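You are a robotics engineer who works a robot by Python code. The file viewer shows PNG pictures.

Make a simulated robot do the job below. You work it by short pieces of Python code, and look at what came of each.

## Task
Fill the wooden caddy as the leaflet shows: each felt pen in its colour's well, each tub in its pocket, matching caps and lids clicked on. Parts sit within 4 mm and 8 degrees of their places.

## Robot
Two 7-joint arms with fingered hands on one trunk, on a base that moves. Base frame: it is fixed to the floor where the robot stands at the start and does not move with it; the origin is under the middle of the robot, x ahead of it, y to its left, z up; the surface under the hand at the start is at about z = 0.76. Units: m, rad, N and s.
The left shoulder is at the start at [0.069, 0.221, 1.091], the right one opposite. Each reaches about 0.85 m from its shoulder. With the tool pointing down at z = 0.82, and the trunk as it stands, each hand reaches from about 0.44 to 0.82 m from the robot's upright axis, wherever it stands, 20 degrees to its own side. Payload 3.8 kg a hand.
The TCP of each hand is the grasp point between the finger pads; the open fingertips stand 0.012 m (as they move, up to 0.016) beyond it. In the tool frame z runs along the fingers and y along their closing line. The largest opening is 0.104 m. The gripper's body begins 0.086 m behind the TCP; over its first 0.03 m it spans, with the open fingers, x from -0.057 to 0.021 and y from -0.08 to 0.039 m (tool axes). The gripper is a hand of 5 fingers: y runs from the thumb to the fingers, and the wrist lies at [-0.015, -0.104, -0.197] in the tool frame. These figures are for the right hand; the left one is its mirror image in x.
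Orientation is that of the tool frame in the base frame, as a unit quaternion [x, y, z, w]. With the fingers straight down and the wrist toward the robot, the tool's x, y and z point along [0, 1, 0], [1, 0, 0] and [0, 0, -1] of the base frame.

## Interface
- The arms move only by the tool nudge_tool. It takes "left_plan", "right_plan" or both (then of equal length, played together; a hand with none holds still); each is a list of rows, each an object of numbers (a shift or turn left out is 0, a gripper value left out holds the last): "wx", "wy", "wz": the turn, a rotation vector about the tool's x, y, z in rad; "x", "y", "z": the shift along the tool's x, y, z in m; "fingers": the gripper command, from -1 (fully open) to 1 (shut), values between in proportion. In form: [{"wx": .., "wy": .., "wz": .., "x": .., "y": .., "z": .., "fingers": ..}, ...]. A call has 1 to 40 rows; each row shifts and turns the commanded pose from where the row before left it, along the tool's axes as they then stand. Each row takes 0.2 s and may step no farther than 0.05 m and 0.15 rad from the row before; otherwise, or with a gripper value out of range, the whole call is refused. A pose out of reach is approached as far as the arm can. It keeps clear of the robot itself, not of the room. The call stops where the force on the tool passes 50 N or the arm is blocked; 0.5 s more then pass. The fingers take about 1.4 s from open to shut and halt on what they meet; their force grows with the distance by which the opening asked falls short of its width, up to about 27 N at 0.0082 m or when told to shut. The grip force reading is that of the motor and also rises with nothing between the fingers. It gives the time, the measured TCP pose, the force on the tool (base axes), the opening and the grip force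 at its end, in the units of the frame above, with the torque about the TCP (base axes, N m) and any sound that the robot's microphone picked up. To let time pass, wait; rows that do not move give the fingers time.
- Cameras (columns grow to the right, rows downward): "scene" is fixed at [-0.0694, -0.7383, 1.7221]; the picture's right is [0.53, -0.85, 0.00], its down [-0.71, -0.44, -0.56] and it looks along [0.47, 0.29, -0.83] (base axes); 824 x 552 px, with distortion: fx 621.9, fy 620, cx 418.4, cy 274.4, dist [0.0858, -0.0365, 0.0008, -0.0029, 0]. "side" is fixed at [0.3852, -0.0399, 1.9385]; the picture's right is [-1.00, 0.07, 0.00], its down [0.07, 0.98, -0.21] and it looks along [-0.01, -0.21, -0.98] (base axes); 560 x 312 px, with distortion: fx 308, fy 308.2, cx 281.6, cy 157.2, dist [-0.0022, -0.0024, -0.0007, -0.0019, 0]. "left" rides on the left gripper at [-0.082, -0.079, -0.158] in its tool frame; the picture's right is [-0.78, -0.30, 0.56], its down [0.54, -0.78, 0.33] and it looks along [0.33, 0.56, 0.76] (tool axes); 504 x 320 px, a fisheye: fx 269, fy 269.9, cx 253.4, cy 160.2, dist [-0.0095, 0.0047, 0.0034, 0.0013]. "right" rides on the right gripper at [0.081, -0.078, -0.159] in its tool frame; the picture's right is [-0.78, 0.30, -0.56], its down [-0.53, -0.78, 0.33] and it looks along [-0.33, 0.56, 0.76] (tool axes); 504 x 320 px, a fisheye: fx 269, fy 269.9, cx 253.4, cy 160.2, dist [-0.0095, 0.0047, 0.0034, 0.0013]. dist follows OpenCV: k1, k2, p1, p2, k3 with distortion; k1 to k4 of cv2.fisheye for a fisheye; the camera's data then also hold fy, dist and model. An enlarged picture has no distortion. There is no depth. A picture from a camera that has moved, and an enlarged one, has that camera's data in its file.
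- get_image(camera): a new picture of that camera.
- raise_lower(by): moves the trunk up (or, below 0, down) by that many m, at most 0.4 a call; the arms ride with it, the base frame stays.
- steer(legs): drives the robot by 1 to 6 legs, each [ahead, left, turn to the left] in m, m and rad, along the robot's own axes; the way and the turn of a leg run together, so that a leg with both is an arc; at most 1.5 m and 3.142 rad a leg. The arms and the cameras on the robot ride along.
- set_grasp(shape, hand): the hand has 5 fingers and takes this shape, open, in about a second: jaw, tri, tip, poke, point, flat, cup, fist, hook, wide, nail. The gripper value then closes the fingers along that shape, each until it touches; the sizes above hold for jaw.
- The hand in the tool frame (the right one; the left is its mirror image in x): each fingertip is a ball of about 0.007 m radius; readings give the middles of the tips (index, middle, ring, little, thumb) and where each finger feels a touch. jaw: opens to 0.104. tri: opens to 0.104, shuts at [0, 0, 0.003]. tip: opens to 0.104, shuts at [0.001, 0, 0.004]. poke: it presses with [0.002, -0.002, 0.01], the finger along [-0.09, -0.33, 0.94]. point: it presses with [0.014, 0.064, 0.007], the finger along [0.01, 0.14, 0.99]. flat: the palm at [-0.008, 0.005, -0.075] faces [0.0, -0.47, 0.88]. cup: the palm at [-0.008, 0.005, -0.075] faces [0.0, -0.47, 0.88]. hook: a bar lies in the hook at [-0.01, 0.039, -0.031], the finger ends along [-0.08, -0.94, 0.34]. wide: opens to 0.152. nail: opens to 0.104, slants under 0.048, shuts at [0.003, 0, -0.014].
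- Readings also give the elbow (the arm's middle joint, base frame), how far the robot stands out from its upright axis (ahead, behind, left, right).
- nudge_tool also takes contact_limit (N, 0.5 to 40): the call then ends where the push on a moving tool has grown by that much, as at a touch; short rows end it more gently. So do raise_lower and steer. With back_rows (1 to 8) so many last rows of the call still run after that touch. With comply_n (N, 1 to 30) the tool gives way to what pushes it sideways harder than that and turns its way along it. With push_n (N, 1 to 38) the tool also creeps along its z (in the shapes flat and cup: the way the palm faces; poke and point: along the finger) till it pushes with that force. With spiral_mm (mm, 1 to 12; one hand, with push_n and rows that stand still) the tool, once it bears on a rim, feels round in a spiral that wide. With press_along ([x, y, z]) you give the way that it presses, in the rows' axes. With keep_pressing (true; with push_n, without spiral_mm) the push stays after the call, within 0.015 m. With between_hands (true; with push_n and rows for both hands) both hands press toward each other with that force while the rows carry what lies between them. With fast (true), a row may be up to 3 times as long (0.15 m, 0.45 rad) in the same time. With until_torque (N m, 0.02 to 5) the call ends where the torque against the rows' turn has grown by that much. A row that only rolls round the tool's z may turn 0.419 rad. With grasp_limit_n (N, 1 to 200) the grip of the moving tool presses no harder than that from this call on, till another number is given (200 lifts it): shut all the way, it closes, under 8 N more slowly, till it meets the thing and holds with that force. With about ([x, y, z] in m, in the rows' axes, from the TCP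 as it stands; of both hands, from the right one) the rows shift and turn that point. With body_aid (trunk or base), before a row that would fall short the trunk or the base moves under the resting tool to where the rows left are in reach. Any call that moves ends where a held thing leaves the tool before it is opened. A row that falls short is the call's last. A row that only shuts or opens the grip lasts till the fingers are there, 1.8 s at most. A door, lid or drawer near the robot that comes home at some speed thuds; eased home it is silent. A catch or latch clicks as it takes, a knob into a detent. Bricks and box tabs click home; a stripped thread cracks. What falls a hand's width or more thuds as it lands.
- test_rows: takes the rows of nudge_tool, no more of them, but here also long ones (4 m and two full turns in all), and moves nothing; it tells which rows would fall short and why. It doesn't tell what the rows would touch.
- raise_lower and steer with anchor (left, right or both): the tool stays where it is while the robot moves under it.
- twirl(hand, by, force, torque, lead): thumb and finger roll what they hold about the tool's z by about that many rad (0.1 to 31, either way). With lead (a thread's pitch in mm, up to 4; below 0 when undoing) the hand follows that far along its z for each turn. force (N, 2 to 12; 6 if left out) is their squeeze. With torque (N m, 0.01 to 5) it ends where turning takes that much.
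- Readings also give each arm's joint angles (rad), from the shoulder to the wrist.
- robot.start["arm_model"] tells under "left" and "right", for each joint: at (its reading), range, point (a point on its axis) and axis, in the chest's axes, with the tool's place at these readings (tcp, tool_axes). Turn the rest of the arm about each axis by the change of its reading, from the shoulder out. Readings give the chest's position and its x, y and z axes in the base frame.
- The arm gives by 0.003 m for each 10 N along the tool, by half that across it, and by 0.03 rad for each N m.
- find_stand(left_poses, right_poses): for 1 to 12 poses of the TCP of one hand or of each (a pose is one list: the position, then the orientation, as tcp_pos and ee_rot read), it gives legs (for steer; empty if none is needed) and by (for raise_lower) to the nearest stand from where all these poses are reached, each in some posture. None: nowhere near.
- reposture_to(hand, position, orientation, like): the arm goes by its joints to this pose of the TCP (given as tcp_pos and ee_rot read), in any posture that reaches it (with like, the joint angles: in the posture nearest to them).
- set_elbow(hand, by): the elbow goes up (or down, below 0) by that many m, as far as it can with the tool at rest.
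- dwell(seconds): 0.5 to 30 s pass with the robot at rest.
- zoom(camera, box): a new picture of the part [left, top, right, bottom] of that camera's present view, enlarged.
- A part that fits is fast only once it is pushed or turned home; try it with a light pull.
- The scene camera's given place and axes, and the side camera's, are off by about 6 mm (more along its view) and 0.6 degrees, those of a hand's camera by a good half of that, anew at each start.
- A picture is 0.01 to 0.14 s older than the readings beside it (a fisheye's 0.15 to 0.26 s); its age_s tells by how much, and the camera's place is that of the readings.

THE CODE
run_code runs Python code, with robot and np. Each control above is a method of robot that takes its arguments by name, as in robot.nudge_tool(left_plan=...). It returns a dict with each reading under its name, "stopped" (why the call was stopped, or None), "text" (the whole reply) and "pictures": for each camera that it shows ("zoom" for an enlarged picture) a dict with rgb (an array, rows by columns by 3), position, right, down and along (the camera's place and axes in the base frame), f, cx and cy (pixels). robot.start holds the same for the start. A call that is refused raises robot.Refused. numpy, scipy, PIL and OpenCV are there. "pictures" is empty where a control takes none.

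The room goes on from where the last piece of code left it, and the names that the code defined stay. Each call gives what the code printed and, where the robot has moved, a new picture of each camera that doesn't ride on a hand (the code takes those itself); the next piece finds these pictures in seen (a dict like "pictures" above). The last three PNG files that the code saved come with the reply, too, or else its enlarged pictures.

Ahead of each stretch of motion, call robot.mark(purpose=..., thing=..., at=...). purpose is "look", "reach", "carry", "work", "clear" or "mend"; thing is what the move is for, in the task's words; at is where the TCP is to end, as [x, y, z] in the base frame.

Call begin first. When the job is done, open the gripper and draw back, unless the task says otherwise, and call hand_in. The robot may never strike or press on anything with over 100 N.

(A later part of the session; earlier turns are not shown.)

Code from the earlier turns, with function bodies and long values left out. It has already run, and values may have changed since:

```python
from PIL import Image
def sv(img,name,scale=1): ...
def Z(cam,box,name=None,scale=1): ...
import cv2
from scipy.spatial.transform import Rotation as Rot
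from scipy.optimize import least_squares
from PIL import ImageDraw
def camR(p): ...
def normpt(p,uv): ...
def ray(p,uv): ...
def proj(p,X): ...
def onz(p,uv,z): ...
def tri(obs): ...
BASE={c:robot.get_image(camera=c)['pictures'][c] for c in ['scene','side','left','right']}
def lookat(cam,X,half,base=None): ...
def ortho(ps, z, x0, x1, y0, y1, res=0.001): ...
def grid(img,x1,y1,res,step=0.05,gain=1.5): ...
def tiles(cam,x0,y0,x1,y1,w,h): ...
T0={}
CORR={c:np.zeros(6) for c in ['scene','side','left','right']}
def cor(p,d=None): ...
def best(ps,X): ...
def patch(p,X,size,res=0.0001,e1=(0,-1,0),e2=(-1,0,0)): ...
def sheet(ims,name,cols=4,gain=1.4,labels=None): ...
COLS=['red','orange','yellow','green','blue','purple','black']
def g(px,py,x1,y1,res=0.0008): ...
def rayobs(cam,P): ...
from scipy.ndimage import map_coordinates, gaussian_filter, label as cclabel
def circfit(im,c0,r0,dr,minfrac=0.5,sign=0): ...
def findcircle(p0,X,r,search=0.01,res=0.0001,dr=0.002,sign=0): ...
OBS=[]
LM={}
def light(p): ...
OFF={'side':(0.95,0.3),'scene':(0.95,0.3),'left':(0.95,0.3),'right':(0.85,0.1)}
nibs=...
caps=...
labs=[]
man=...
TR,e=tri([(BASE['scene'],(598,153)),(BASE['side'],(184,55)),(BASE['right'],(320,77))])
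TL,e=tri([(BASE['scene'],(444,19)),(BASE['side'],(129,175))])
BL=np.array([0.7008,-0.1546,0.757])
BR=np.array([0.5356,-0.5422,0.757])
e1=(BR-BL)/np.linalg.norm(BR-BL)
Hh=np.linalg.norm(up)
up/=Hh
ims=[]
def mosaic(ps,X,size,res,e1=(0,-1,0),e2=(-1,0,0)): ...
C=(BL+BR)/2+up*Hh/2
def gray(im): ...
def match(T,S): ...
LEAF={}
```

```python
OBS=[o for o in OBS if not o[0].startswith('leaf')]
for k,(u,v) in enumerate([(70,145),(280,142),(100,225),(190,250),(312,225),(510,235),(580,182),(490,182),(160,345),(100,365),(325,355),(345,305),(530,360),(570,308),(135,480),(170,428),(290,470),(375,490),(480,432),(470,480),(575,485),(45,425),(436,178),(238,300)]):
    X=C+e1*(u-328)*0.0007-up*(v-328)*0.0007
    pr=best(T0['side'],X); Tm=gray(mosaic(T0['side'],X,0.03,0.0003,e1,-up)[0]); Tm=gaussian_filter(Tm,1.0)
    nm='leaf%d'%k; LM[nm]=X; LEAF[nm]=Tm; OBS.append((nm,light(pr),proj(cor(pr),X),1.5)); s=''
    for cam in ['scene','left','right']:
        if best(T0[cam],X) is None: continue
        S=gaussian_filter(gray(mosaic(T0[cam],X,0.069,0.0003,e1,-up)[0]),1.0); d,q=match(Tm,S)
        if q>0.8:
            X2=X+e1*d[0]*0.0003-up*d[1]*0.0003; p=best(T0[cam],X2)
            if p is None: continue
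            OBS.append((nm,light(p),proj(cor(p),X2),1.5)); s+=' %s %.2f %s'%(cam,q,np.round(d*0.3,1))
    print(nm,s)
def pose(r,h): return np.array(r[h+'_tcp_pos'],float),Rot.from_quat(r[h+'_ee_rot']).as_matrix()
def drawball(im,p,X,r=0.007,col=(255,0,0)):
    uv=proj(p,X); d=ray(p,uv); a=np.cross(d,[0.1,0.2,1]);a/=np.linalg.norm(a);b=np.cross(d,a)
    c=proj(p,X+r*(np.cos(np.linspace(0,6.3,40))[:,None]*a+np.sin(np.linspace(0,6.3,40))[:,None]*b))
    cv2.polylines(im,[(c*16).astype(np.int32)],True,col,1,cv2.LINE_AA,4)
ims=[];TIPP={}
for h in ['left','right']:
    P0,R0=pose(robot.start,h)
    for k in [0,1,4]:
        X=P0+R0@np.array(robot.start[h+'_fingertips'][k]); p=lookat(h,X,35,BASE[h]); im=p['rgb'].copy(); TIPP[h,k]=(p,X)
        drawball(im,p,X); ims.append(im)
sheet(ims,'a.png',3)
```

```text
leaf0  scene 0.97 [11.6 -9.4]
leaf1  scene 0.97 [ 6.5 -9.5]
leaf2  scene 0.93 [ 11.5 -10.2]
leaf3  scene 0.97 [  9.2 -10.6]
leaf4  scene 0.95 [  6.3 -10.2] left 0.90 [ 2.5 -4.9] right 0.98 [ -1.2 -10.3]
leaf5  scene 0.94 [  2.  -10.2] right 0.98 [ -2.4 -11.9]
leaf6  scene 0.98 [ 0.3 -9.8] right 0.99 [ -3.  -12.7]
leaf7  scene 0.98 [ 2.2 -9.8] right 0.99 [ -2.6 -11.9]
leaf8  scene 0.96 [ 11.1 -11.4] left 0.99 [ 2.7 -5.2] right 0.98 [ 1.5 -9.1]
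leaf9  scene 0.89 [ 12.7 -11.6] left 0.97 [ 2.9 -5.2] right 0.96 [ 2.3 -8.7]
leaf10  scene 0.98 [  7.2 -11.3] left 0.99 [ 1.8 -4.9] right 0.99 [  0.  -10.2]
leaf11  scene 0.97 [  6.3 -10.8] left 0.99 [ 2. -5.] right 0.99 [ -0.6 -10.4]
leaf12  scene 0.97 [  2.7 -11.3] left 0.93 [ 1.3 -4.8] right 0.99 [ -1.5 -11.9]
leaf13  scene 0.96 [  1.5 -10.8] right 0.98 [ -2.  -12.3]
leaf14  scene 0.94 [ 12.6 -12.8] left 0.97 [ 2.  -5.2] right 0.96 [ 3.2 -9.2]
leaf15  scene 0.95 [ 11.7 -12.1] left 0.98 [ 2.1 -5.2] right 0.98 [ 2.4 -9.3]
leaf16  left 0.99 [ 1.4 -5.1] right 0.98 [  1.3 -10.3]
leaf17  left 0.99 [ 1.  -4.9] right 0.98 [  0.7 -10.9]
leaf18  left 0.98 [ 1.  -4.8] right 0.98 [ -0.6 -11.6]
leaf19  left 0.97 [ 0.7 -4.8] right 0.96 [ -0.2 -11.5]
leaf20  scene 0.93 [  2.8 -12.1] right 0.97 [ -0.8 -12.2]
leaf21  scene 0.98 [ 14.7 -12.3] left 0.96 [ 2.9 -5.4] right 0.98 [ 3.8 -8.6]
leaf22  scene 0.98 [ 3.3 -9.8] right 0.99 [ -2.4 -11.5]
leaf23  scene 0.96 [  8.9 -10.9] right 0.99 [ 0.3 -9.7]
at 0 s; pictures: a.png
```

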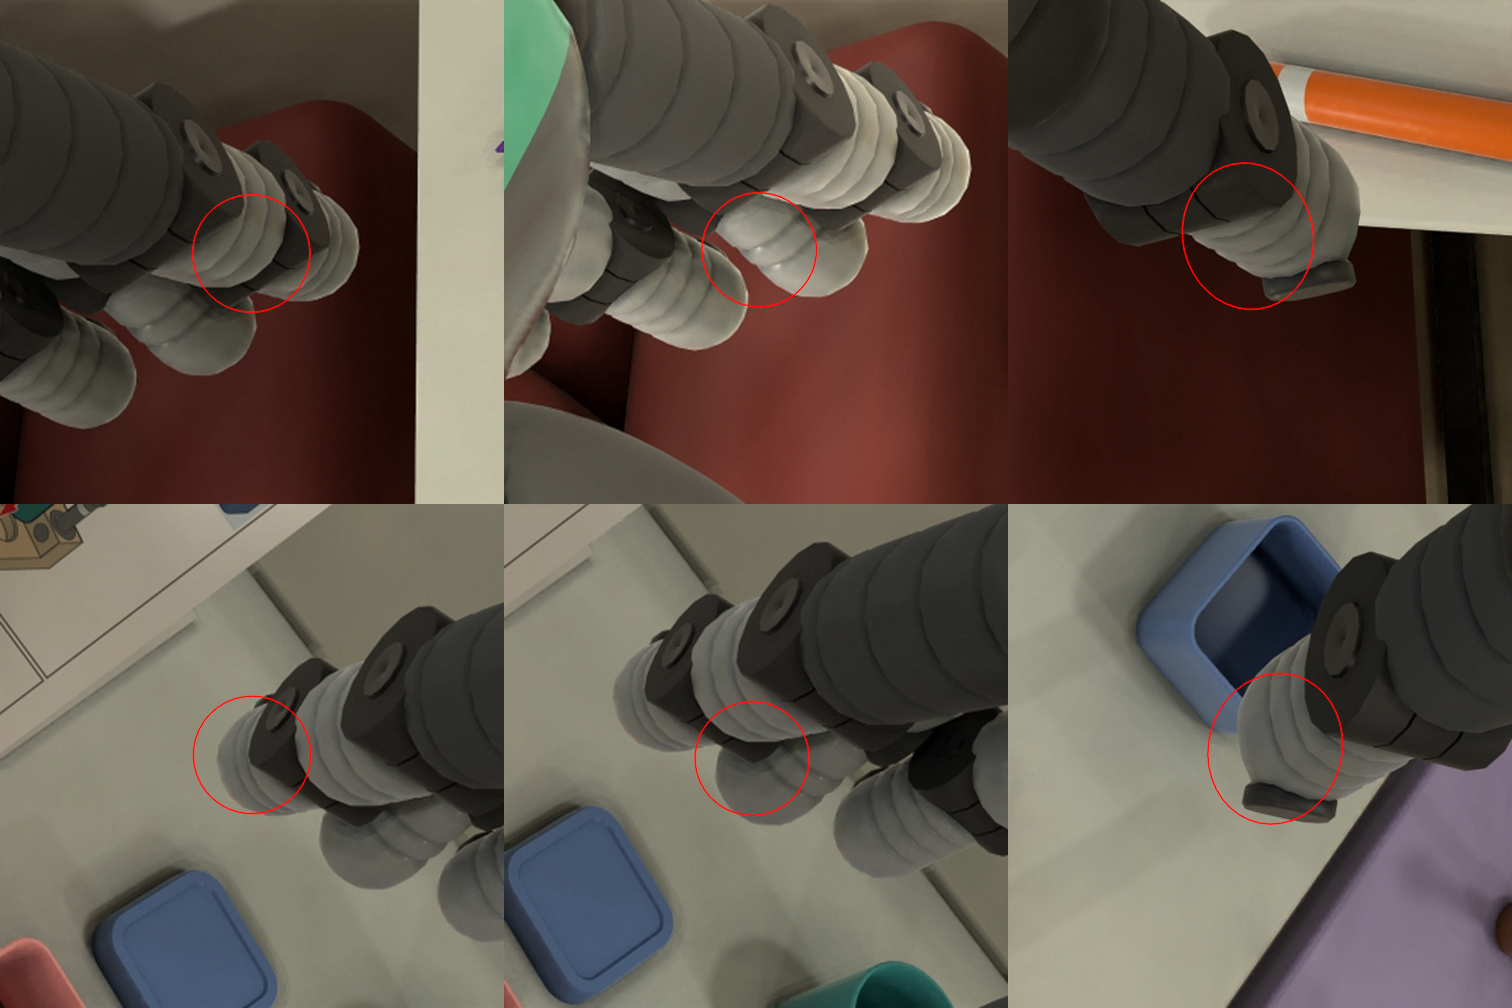

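```python
KNOWN=[]
for (h,k),uv in {('left',0):(300,243),('left',1):(307,240),('left',4):(287,218),('right',0):(276,253),('right',1):(269,264),('right',4):(298,238)}.items():
    p,X=TIPP[h,k]; KNOWN.append((light(p),X,np.array(uv,float),0.0008 if k<4 else 0.0012))
POSEC={}  # per-stand pose corrections of hand pictures, key -> 6
def bundle(verbose=True,extra=None):
    from scipy.sparse import lil_matrix
    names=sorted({o[0] for o in OBS}); ix={n:i for i,n in enumerate(names)}; cams=list(CORR)
    keys=sorted({o[1].get('key',o[1]['cam']+'0') for o in OBS if o[1]['cam'] in('left','right')}); kx={k:i for i,k in enumerate(keys)}
    N=len(OBS); n=np.array([normpt(o[1],o[2])[0] for o in OBS]); dc=np.c_[n,np.ones(N)]; dc/=np.linalg.norm(dc,axis=1)[:,None]
    Rs=np.array([camR(o[1]) for o in OBS]); Ps=np.array([o[1]['position'] for o in OBS]); ci=np.array([cams.index(o[1]['cam']) for o in OBS]); li=np.array([ix[o[0]] for o in OBS]); sg=np.array([o[3] for o in OBS])*1e-4
    ki=np.array([kx[o[1].get('key',o[1]['cam']+'0')] if o[1]['cam'] in('left','right') else len(keys) for o in OBS])
    pri=np.array([[.005,.005,.009,.008,.008,.008]]*2+[[.003,.003,.005,.0045,.0045,.0045]]*2)
    pk=np.array([.0004]*3+[.0012]*3)
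    def f(x):
        D=x[:24].reshape(4,6); K=np.r_[x[24:24+6*len(keys)].reshape(-1,6),np.zeros((1,6))]; L=x[24+6*len(keys):].reshape(-1,3)
        d=D[ci]+K[ki]
        c=np.einsum('nij,ni->nj',Rs,L[li]-Ps)-d[:,:3]; c=Rot.from_rotvec(-d[:,3:]).apply(c)
        e=np.cross(c,dc)/sg[:,None]/1.5
        r=[e.ravel(),(D/pri).ravel(),(K[:-1]/pk).ravel()]
        for p,X,uv,s in KNOWN:
            q=cor(p,D[cams.index(p['cam'])]); r.append(np.cross(X-q['position'],ray(q,uv))/s)
        w=[L[ix['well_'+c]] for c in COLS]; r.append(np.array([a[2]-w[3][2] for a in w])/0.0002)
        r.append([(np.linalg.norm(w[0]-w[6])-0.252)/0.0005])
        zs=np.array([L[ix[k]][2] for k in names if k.startswith('nib_')]); r.append((zs-zs.mean())/0.0006)
        zs=np.array([L[ix[k]][2] for k in names if k.startswith('cap_')]); r.append((zs-zs.mean())/0.0003)
        if extra: r.append(extra(L,ix))
        return np.concatenate(r)
    x0=np.r_[np.concatenate([CORR[c] for c in cams]),np.zeros(6*len(keys)),np.concatenate([LM[k] for k in names])]
    s=least_squares(f,x0,loss='soft_l1',f_scale=2.5,x_scale=0.001,max_nfev=30)
    for i,c in enumerate(cams): CORR[c]=s.x[6*i:6*i+6]
    for k in keys: POSEC[k]=s.x[24+6*kx[k]:30+6*kx[k]]
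    for k in names: LM[k]=s.x[24+6*len(keys)+3*ix[k]:][:3].copy()
    cov=np.linalg.inv(s.jac.T@s.jac); sd=np.sqrt(np.diag(cov))
    if verbose:
        print('rms',np.sqrt((s.fun[:3*N]**2).mean()))
        for i,c in enumerate(cams): print(c,CORR[c]*1000,sd[6*i:6*i+6]*1000)
        for k in keys: print(k,POSEC[k]*1000)
        for k in names:
            if not k.startswith('leaf'): print(k,LM[k],sd[24+6*len(keys)+3*ix[k]:][:3]*1000)
    return s
s=bundle()
```

```text
rms 0.16160582375311774
scene [-1.453   2.4838 -4.6461  5.9141 -6.8256 -3.0535] [2.0128 1.5211 1.5034 1.4772 1.8273 1.8688]
side [-2.4153  0.1401 -1.4597  0.7865 -1.8342  3.9374] [2.2116 1.5982 1.4265 1.3661 2.1554 1.958 ]
left [-6.2428  1.9486 -1.9224  3.3612  3.0783 -6.6819] [0.6395 0.6689 1.2599 2.3235 1.876  2.0243]
right [-2.0822 -1.2025 -3.1312 -0.5986 -3.3842  6.072 ] [0.6591 0.6164 1.238  1.9844 2.0499 1.8725]
left0 [ 0.14    0.0553 -0.0187  0.1862  0.6892 -0.4097]
right0 [ 0.0078 -0.1511 -0.0344  0.2133 -0.1214  0.412 ]
cap_black [ 0.2715 -0.5534  0.7927] [1.1465 0.9193 1.6013]
cap_blue [ 0.2749 -0.5046  0.7927] [1.0999 0.8585 1.6015]
cap_orange [ 0.2267 -0.593   0.7927] [1.178  1.0045 1.6033]
cap_purple [ 0.2668 -0.2956  0.7926] [0.975  0.7435 1.6004]
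cap_red [ 0.2305 -0.4508  0.7926] [1.0541 0.8584 1.6138]
cap_yellow [ 0.3379 -0.1184  0.7927] [1.0352 0.7543 1.5973]
nib_black [0.6032 0.0592 0.7675] [1.454  1.0365 1.7409]
nib_blue [ 0.4574 -0.0577  0.7671] [1.1911 0.8306 1.7218]
nib_green [ 0.5755 -0.3586  0.7671] [1.3527 0.8222 1.7354]
nib_orange [0.4602 0.1468 0.7674] [1.4076 1.1738 1.7571]
nib_purple [0.7296 0.0313 0.7671] [1.6564 1.0873 1.7465]
nib_red [ 0.6334 -0.1143  0.7671] [1.4302 0.8549 1.7421]
nib_yellow [ 0.747  -0.1137  0.7669] [1.633  0.9553 1.7397]
well_black [ 0.4039 -0.3909  0.8143] [1.0547 0.6545 1.5155]
well_blue [ 0.4566 -0.3254  0.8143] [1.0718 0.6215 1.5081]
well_green [ 0.4829 -0.2926  0.8143] [1.0911 0.6133 1.5049]
well_orange [ 0.5355 -0.2271  0.8143] [1.1511 0.6315 1.5134]
well_purple [ 0.4302 -0.3582  0.8143] [1.0586 0.6362 1.5134]
well_red [ 0.5618 -0.1943  0.8143] [1.1801 0.6536 1.5077]
well_yellow [ 0.5092 -0.2598  0.8143] [1.1188 0.618  1.5115]
at 0 s; pictures: none, as the robot has not moved
```

```python
def gridim(im,res,step=0.01,gain=1.5,cx=None,cy=None):
    I=Image.fromarray(np.clip(im*float(gain),0,255).astype(np.uint8)); d=ImageDraw.Draw(I,'RGBA'); H,W=im.shape[:2]
    cx=(W-1)/2 if cx is None else cx; cy=(H-1)/2 if cy is None else cy
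    for k in range(-40,41):
        a=120 if k==0 else 50
        c=cx+k*step/res; d.line([(c,0),(c,H)],fill=(0,255,255,a)); d.text((c+2,1),str(int(round(k*step*1000))),fill=(255,255,0,255))
        r=cy+k*step/res; d.line([(0,r),(W,r)],fill=(0,255,255,a)); d.text((1,r+1),str(int(round(k*step*1000))),fill=(255,255,0,255))
    return np.array(I)
butt={'yellow':(0.82,-0.024),'purple':(0.70,-0.087),'red':(0.66,0.003),'black':(0.535,-0.042),'blue':(0.49,0.057),'orange':(0.40,0.041),'green':(0.525,-0.47)}
PEN={};ims=[]
for cn in COLS:
    n=LM['nib_'+cn].copy(); n[2]=0.7673; a=n-np.r_[butt[cn],0.7673]; a/=np.linalg.norm(a); b=np.cross(a,[0,0,1])
    cam='left' if cn!='orange' else 'scene'
    if cn=='green':cam='right'
    im,P=mosaic(T0[cam],n-a*0.06,0.14,0.0001,a,b); im=im[580:820]; P=P[580:820]
    # barrel edges
    f=gaussian_filter(im.astype(float),(1.5,3,0)); ch=f/f.sum(-1,keepdims=True).clip(1)
    gr=np.linalg.norm(np.gradient(ch,axis=0),axis=-1) if cn!='black' else np.abs(np.gradient(f.sum(-1),axis=0))
    cols=np.arange(220,820,10); t=gr[:120,cols].argmax(0); u=gr[120:,cols].argmax(0)+120
    k=np.polyfit(cols,(t+u)/2,1); 
    p1=np.array([map_coordinates(P[...,j],[[np.polyval(k,200)],[200]],order=1)[0] for j in range(3)])
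    p2=np.array([map_coordinates(P[...,j],[[np.polyval(k,900)],[900]],order=1)[0] for j in range(3)])
    a2=(p2-p1)/np.linalg.norm(p2-p1); print(cn,'w',np.median(u-t)*0.1,'dir',a2,np.degrees(np.arctan2(a2[1],a2[0])),'nib off',np.cross(a2,n-p1)[2]*1000)
    PEN[cn]=dict(nib=p1+a2*((n-p1)@a2),a=a2)
    ims.append(gridim(im,0.0001,cx=1300))
sheet(ims,'a.png',1,gain=1)
```

```text
red w 17.400000000000002 dir [-0.2191 -0.9757  0.    ] -102.65362007948356 nib off 0.15478642353317779
orange w 14.700000000000001 dir [0.5018 0.865  0.    ] 59.8778248667048 nib off 0.12476230916915604
yellow w 18.0 dir [-0.646  -0.7633 -0.    ] -130.24328609029254 nib off 1.1040941628777599
green w 16.5 dir [0.4102 0.912  0.    ] 65.78201764833975 nib off 0.09901118966731959
blue w 15.200000000000001 dir [-0.2794 -0.9602 -0.    ] -106.22608778221628 nib off -0.05412099907520229
purple w 18.2 dir [0.2433 0.9699 0.    ] 75.91660136994098 nib off -0.08003300716070624
black w 15.600000000000001 dir [ 0.5617  0.8273 -0.    ] 55.82580181490532 nib off 0.05420463404725434
at 0 s; pictures: a.png
```

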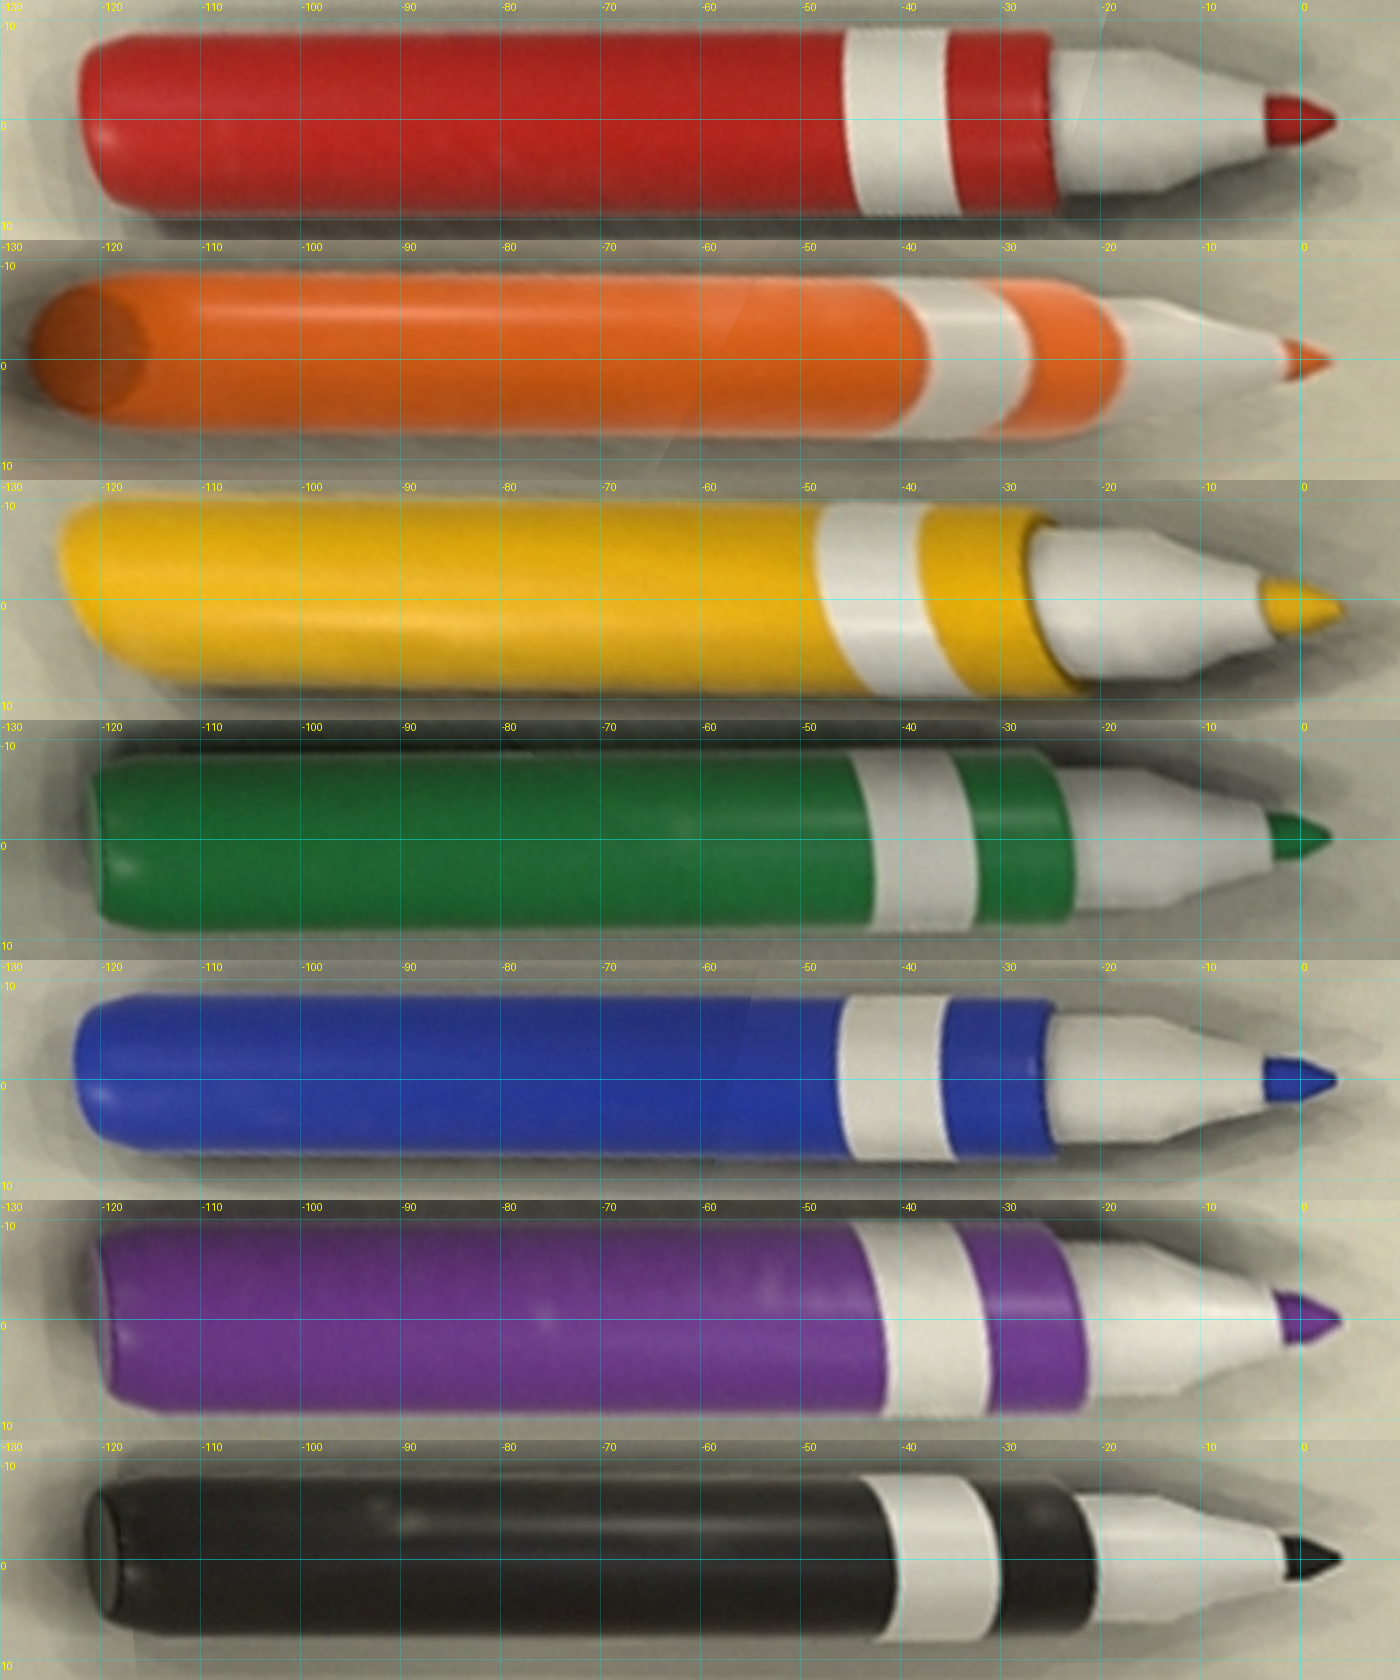

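```python
W=np.array([LM['well_'+c] for c in COLS]); U=W[6]-W[0];U[2]=0;U/=np.linalg.norm(U); V=np.array([-U[1],U[0],0])  # U: red->black, V: away from the robot
print(U,V,np.degrees(np.arctan2(U[1],U[0])))
CC=W.mean(0)
ims=[]
for cam in ['side','right','left']:
    X=CC-V*0.04; X[2]=0.78
    im,P=mosaic(T0[cam],X,0.34,0.00025,U,-V); ims.append(gridim(im[380:980],0.00025,cy=300-160))
sheet(ims,'a.png',1,gain=1)
```

```text
[-0.6261 -0.7798  0.    ] [ 0.7798 -0.6261  0.    ] -128.7610169298303
at 0 s; pictures: a.png
```

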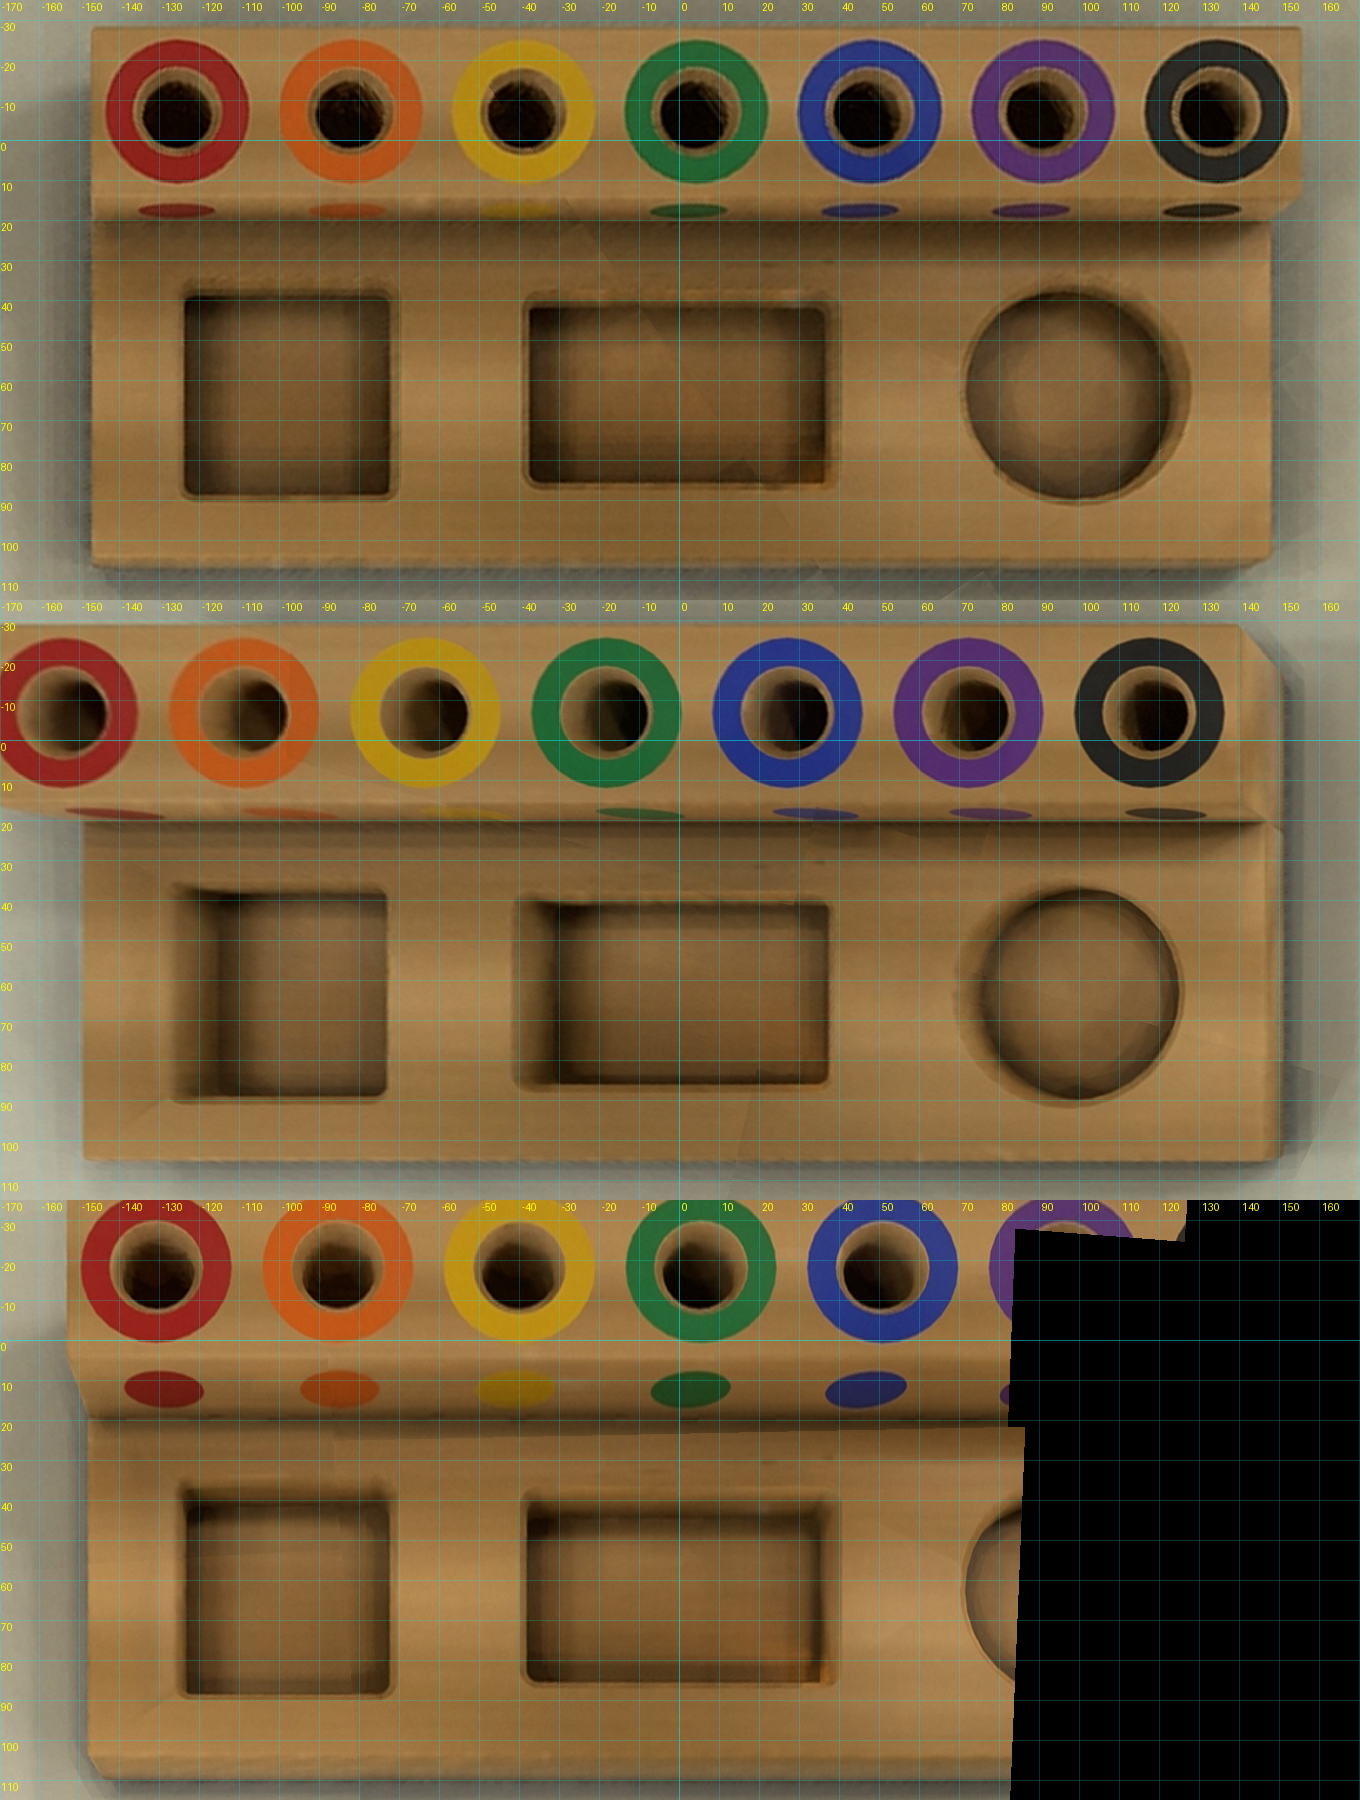

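```python
def crob(cam,P):
    p=best(T0[cam],P); return cor(p),proj(p,P)
rough={'tub_blue':{'side':(1205,768),'scene':(1186,738)},'tub_pink':{'side':(1160,563),'scene':(1147,533),'right':(915,408)},
'lid_blue':{'side':(1198,470),'scene':(1209,460),'right':(957,333)},'lid_pink':{'side':(1035,659),'scene':(1045,648),'right':(793,524)},'lid_teal':{'side':(1266,585),'scene':(1276,577),'right':(1025,450)}}
RP={}
for k,d in rough.items():
    X,e=tri([crob(c,g(*px,*OFF[c])) for c,px in d.items()]); RP[k]=X; print(k,X,np.array(e)*1000)
RP['tub_teal']=onz(*crob('scene',g(1346,428,0.95,0.3)),0.80); print(RP['tub_teal'])
ims=[];labs=[]
for k in ['tub_blue','tub_pink','tub_teal']:
    for cam in ['side','scene','right']:
        p=lookat(cam,RP[k],{'side':18,'scene':42,'right':36}[cam],BASE[cam]); T0[cam].append(p)
        X=RP[k].copy(); X[2]=0.80
        ims.append(gridim(patch(cor(p),X,0.11,0.00022)[0],0.00022)); labs.append(k+cam)
sheet(ims,'a.png',3,gain=1.1,labels=labs)
ims=[];labs=[]
for k in ['lid_blue','lid_pink','lid_teal']:
    for cam in ['side','scene','right']:
        p=lookat(cam,RP[k],{'side':18,'scene':42,'right':36}[cam],BASE[cam]); T0[cam].append(p)
        X=RP[k].copy(); X[2]=0.772
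        ims.append(gridim(patch(cor(p),X,0.11,0.00022)[0],0.00022)); labs.append(k+cam)
sheet(ims,'b.png',3,gain=1.1,labels=labs)
```

```text
tub_blue [ 0.3407 -0.6445  0.8004] [0.335 0.335]
tub_pink [ 0.5007 -0.6123  0.7974] [1.2886 0.906  1.1474]
lid_blue [ 0.577  -0.6578  0.7672] [0.569  1.009  0.4827]
lid_pink [ 0.427  -0.5277  0.7667] [0.8    0.8384 0.0618]
lid_teal [ 0.4851 -0.712   0.7656] [0.3142 0.5861 0.5612]
[ 0.5807 -0.7664  0.8   ]
at 0 s; pictures: a.png, b.png
```

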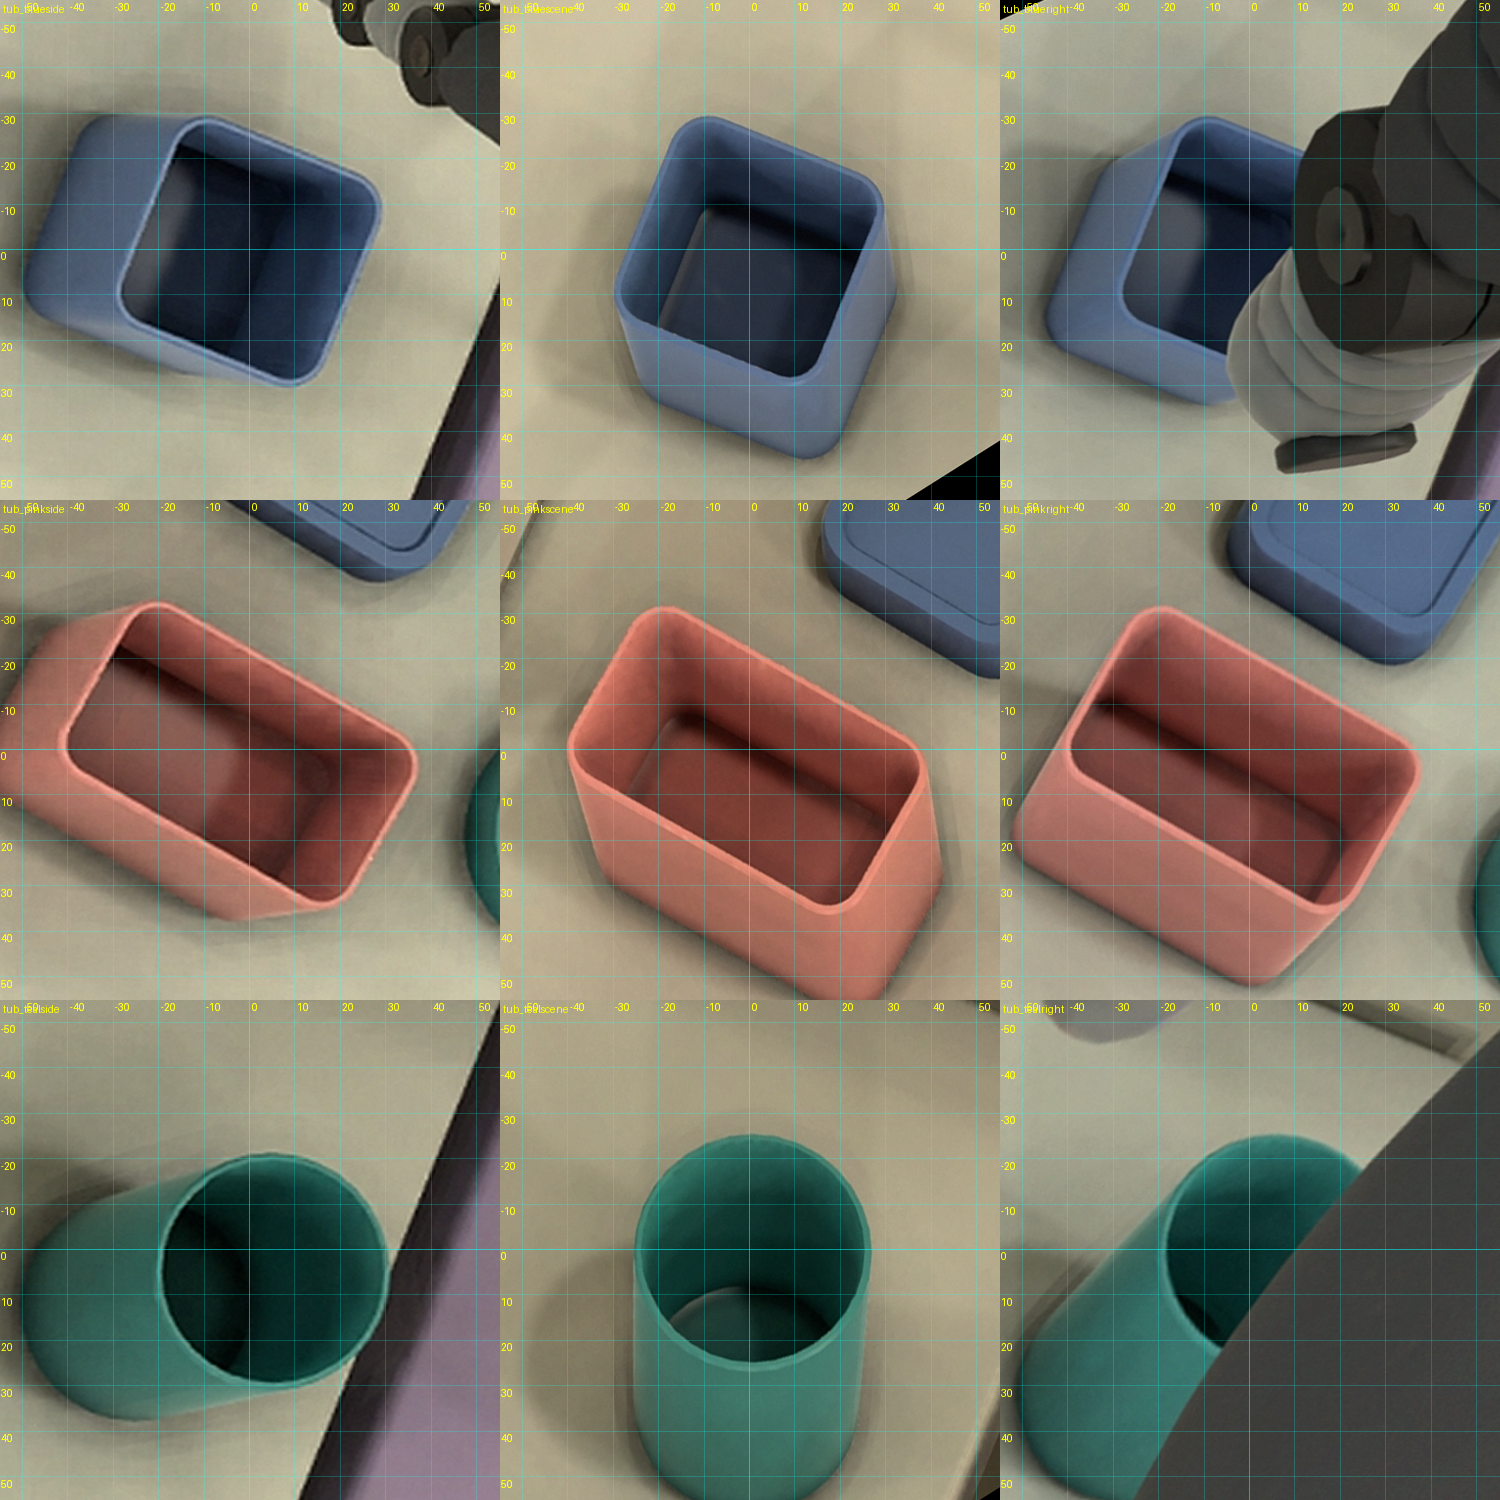

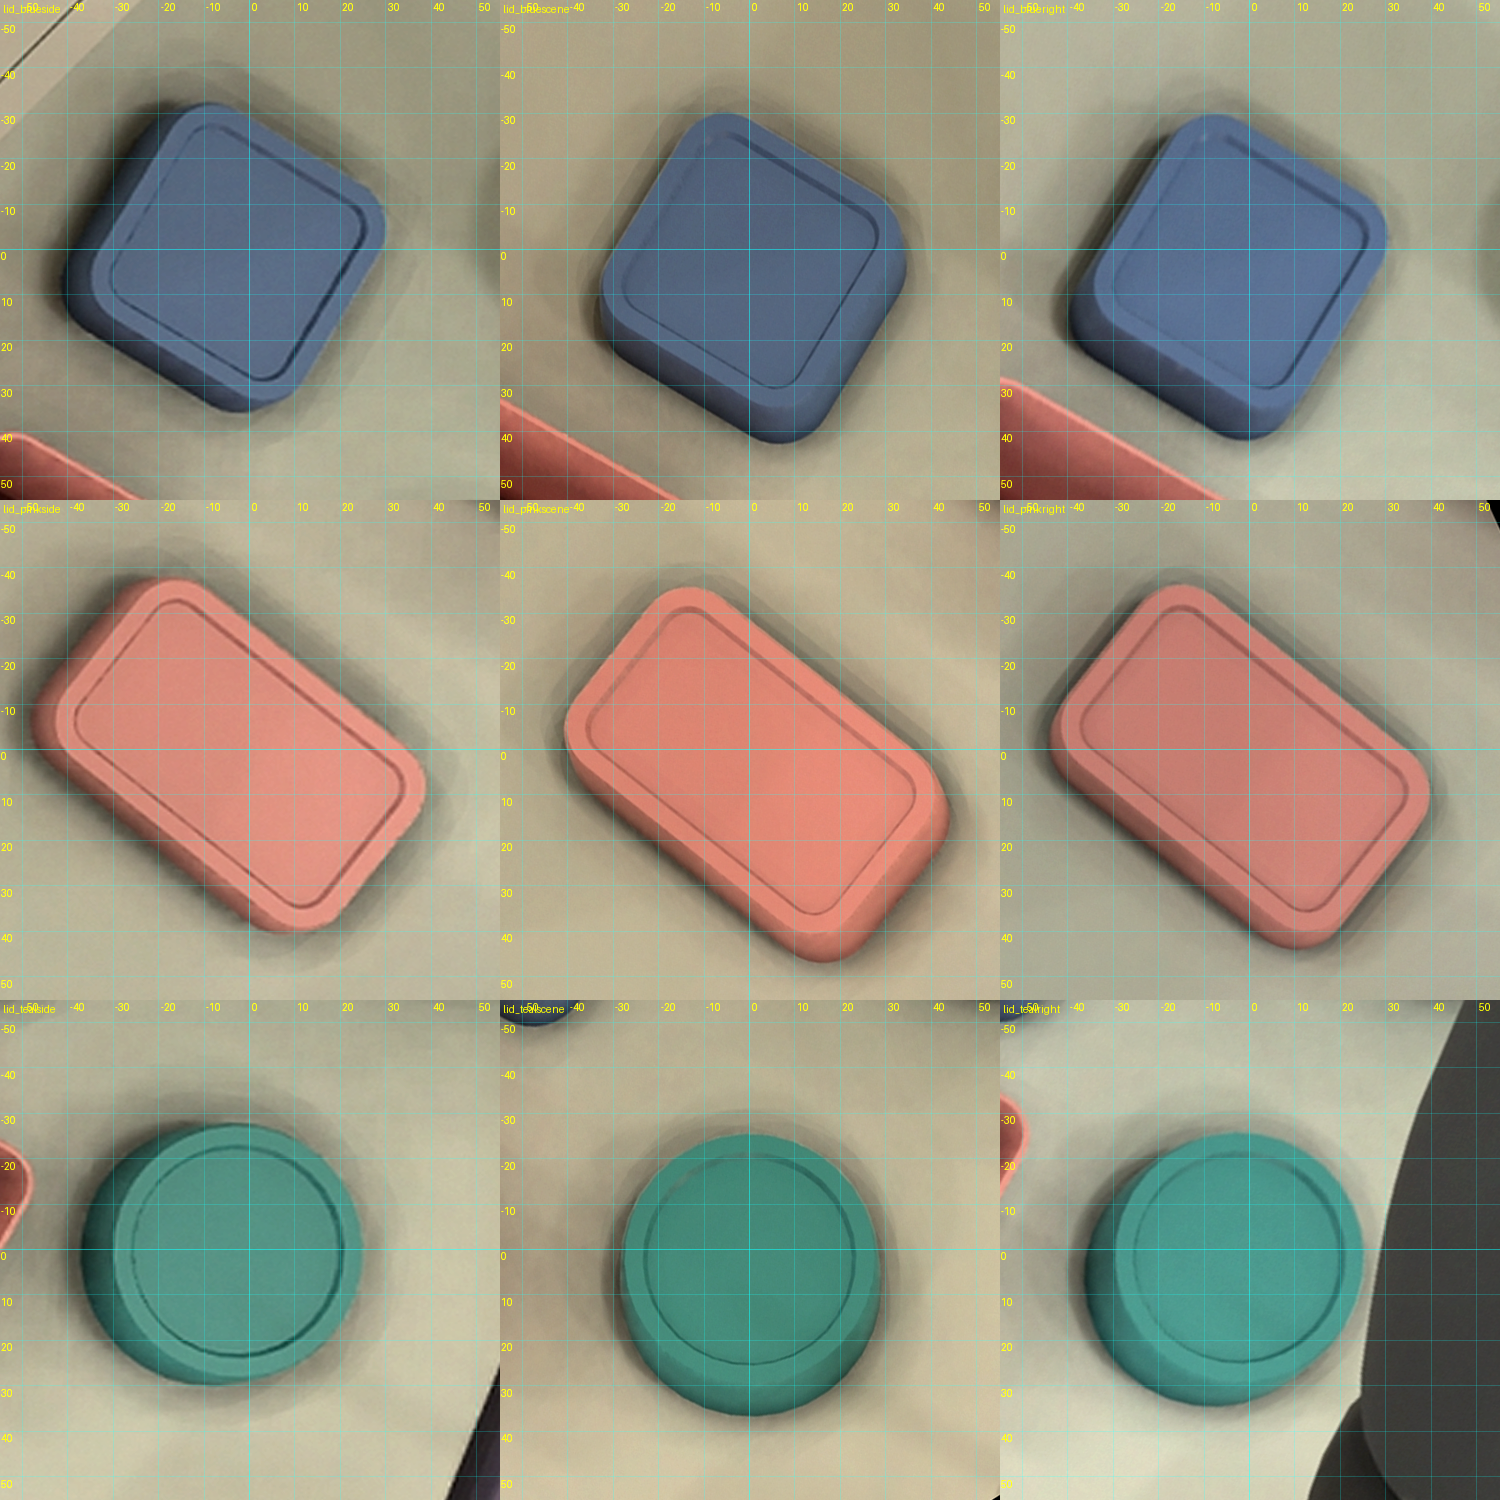

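```python
AM=robot.start['arm_model']
def rotm(a,t):
    K=np.array([[0,-a[2],a[1]],[a[2],0,-a[0]],[-a[1],a[0],0]]); return np.eye(3)+np.sin(t)*K+(1-np.cos(t))*K@K
ARM={}
for h in AM:
    m=AM[h]; ax=np.array(m['axis'],float); ax/=np.linalg.norm(ax,axis=1)[:,None]
    ARM[h]=dict(q0=np.array(m['at']),ax=ax,pt=np.array(m['point']),tcp=np.array(m['tcp']),R=Rot.from_matrix(np.array(m['tool_axes']).T).as_matrix(),lo=np.array(m['range'])[:,0],hi=np.array(m['range'])[:,1])
def fk(h,q,ch):
    A=ARM[h]; R=ch[1].copy(); t=ch[0].copy(); pts=[];axs=[]
    for i in range(7):
        pts.append(R@A['pt'][i]+t); axs.append(R@A['ax'][i])
        Ri=rotm(A['ax'][i],q[i]-A['q0'][i]); t=t+R@(A['pt'][i]-Ri@A['pt'][i]); R=R@Ri
    return R@A['tcp']+t,R@A['R'],np.array(pts),np.array(axs)
def chest(r): return np.array(r['chest position'],float),Rot.from_matrix(np.array(r['chest axes']).T).as_matrix()
def logR(R):
    c=np.clip((np.trace(R)-1)/2,-1,1); t=np.arccos(c); w=np.array([R[2,1]-R[1,2],R[0,2]-R[2,0],R[1,0]-R[0,1]])/2
    if t>3.1: return Rot.from_matrix(R).as_rotvec()
    return w*(t/np.sin(t) if t>1e-6 else 1)
def ik(h,P,R,ch,q,it=60,mg=0.03,center=0.0):
    A=ARM[h]; q=np.clip(np.array(q,float),A['lo']+mg,A['hi']-mg)
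    for k in range(it):
        p,r,pts,axs=fk(h,q,ch); e=np.r_[P-p,0.25*logR(R@r.T)]
        J=np.r_[np.cross(axs,p-pts).T,0.25*axs.T]
        ne=np.linalg.norm(e)
        if ne<1e-4 and (center==0 or k>it-10): break
        if ne>0.1: e=e*0.1/ne
        w=np.ones(7)
        for _ in range(3):
            Jw=J*w; Ji=Jw.T@np.linalg.inv(Jw@Jw.T+(1e-5+0.02*min(ne,0.1)**2*10)*np.eye(6)); dq=Ji@e
            if center and k<it-12:
                gq=np.exp(-(q-A['lo'])/0.2)-np.exp(-(A['hi']-q)/0.2); dq=dq+center*w*((np.eye(7)-Ji@Jw)@gq)
            bad=((q+dq<A['lo']+mg-1e-9)&(q<=A['lo']+mg+1e-6))|((q+dq>A['hi']-mg+1e-9)&(q>=A['hi']-mg-1e-6))
            if not (bad&(w>0)).any(): break
            w[bad]=0
        q=np.clip(q+dq,A['lo']+mg,A['hi']-mg)
    p,r,pts,axs=fk(h,q,ch); return q,np.linalg.norm(np.r_[P-p,0.25*logR(R@r.T)]),pts
CH0=chest(robot.start)
for h in ARM:
    p,r,pts,axs=fk(h,robot.start[h+'_joint angles'],CH0); print(p,pts, (pts[5]-p)@r,(pts[6]-p)@r,axs[6]@r)
def margin(h,q): return min((q-ARM[h]['lo']).min(),(ARM[h]['hi']-q).min())
```

```text
[ 0.4298 -0.0162  1.0794] [[ 0.0688  0.1517  1.0915]
 [ 0.0688  0.2207  1.0915]
 [ 0.1509  0.2502  1.0996]
 [ 0.3499  0.2941  1.1331]
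 [ 0.3614  0.1988  1.1848]
 [ 0.3256 -0.0013  1.2767]
 [ 0.3586 -0.0013  1.2328]] [ 0.015  -0.1044 -0.1972] [ 0.015  -0.0713 -0.1534] [ 0.     -0.6018 -0.7986]
[ 0.3394 -0.512   1.0975] [[ 0.0688 -0.1524  1.0915]
 [ 0.0688 -0.2215  1.0915]
 [ 0.0671 -0.3028  1.059 ]
 [ 0.0775 -0.5023  1.0067]
 [ 0.1311 -0.5301  1.0976]
 [ 0.2351 -0.5271  1.2948]
 [ 0.2682 -0.5271  1.2508]] [-0.0151 -0.1045 -0.1972] [-0.0151 -0.0714 -0.1533] [-0.0001  0.6018  0.7986]
at 0 s; pictures: none, as the robot has not moved
```

```python
import time
UP=np.array([0,0,1.]); SG={'right':1,'left':-1}
def yawv(d): return np.array([np.cos(np.radians(d)),np.sin(np.radians(d)),0])
def Rpick(h,a,phi):
    # pen direction a (world, butt->tip); tool leans toward the tip by phi
    f=np.radians(phi); z=-UP*np.cos(f)-a*np.sin(f); x=SG[h]*(a*np.cos(f)-UP*np.sin(f)); return np.array([x,np.cross(z,x),z]).T
def Rins(h,yaw,phi):
    # pen upright; tool y along yaw
    f=np.radians(phi); y=yawv(yaw); b=SG[h]*np.cross(UP,y)  # horizontal pointing direction of the fingers
    z=b*np.cos(f)-UP*np.sin(f); return np.array([np.cross(y,z),y,z]).T
def Rdown(yaw):
    y=yawv(yaw); z=-UP; return np.array([np.cross(y,z),y,z]).T
def stand(x,y,hd,dz=0,pitch=None):
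    Rz=rotm(UP,np.radians(hd)); 
    if pitch is None: pitch=12
    return np.array([x,y,0])+Rz@np.array([0.03*pitch/12,0,1.0995+dz]),Rz@rotm(np.array([0,1.,0]),np.radians(pitch))
rng=np.random.default_rng(0)
def selfok(h,pts,ch):
    l=(np.array([pts[3],(pts[3]+pts[5])/2,pts[5]])-ch[0])@ch[1]
    return (np.hypot(l[:,0]/0.20,l[:,1]/0.24)>1).all()
def solve(h,P,R,ch,n=6,q0=None):
    bq=None;bm=-1
    seeds=[np.array(q0)] if q0 is not None else []
    base=np.array([0.6,0.7,0.5*SG[h],1.5,SG[h]*0.5,-0.5,0])
    for k in range(n): seeds.append(base+rng.normal(size=7)*np.array([.4,.4,.7,.4,1.2,.9,1.2]))
    for s in seeds:
        q,e,pts=ik(h,P,R,ch,s,it=45,center=0.1)
        if e<1e-3 and selfok(h,pts,ch) and pts[3][2]>0.86 and pts[5][2]>0.82:
            m=margin(h,q)
            if m>bm: bm=m;bq=q
    return bq,bm
print(Rins('right',-30,30)@np.array([np.cos(.5236),0,-np.sin(.5236)]),Rins('left',-30,30)@np.array([-np.cos(.5236),0,-np.sin(.5236)]))
t=time.time()
for cn in COLS:
    a=PEN[cn]['a']; P=PEN[cn]['nib']-a*0.045
    for h in ['left','right']:
        print(cn,h,[round(solve(h,P,Rpick(h,a,phi),CH0,4)[1],2) for phi in (-20,0,20,40)])
print(time.time()-t)
```

```text
[-0. -0.  1.] [0. 0. 1.]
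red left [np.float64(0.61), np.float64(0.5), np.float64(0.28), np.float64(0.04)]
red right [-1, -1, -1, -1]
orange left [-1, -1, np.float64(0.19), np.float64(0.31)]
orange right [-1, -1, -1, -1]
yellow left [-1, -1, -1, -1]
yellow right [-1, -1, -1, -1]
green left [-1, -1, -1, -1]
green right [np.float64(0.16), -1, np.float64(0.47), np.float64(0.3)]
blue left [np.float64(0.48), np.float64(0.5), np.float64(0.54), np.float64(0.08)]
blue right [np.float64(0.11), np.float64(0.39), np.float64(0.34), np.float64(0.42)]
purple left [-1, -1, -1, -1]
purple right [np.float64(0.56), np.float64(0.37), -1, -1]
black left [-1, -1, -1, -1]
black right [-1, np.float64(0.24), np.float64(0.13), -1]
5.431264162063599
at 0 s; pictures: none, as the robot has not moved
```

```python
Z('side',[120,140,430,312],'a.png',2)
Z('scene',[0,100,450,552],'b.png',1.5)
Z('side',[280,0,560,200],'c.png',2)
```

```text
at 0 s; pictures: a.png, b.png, c.png
```

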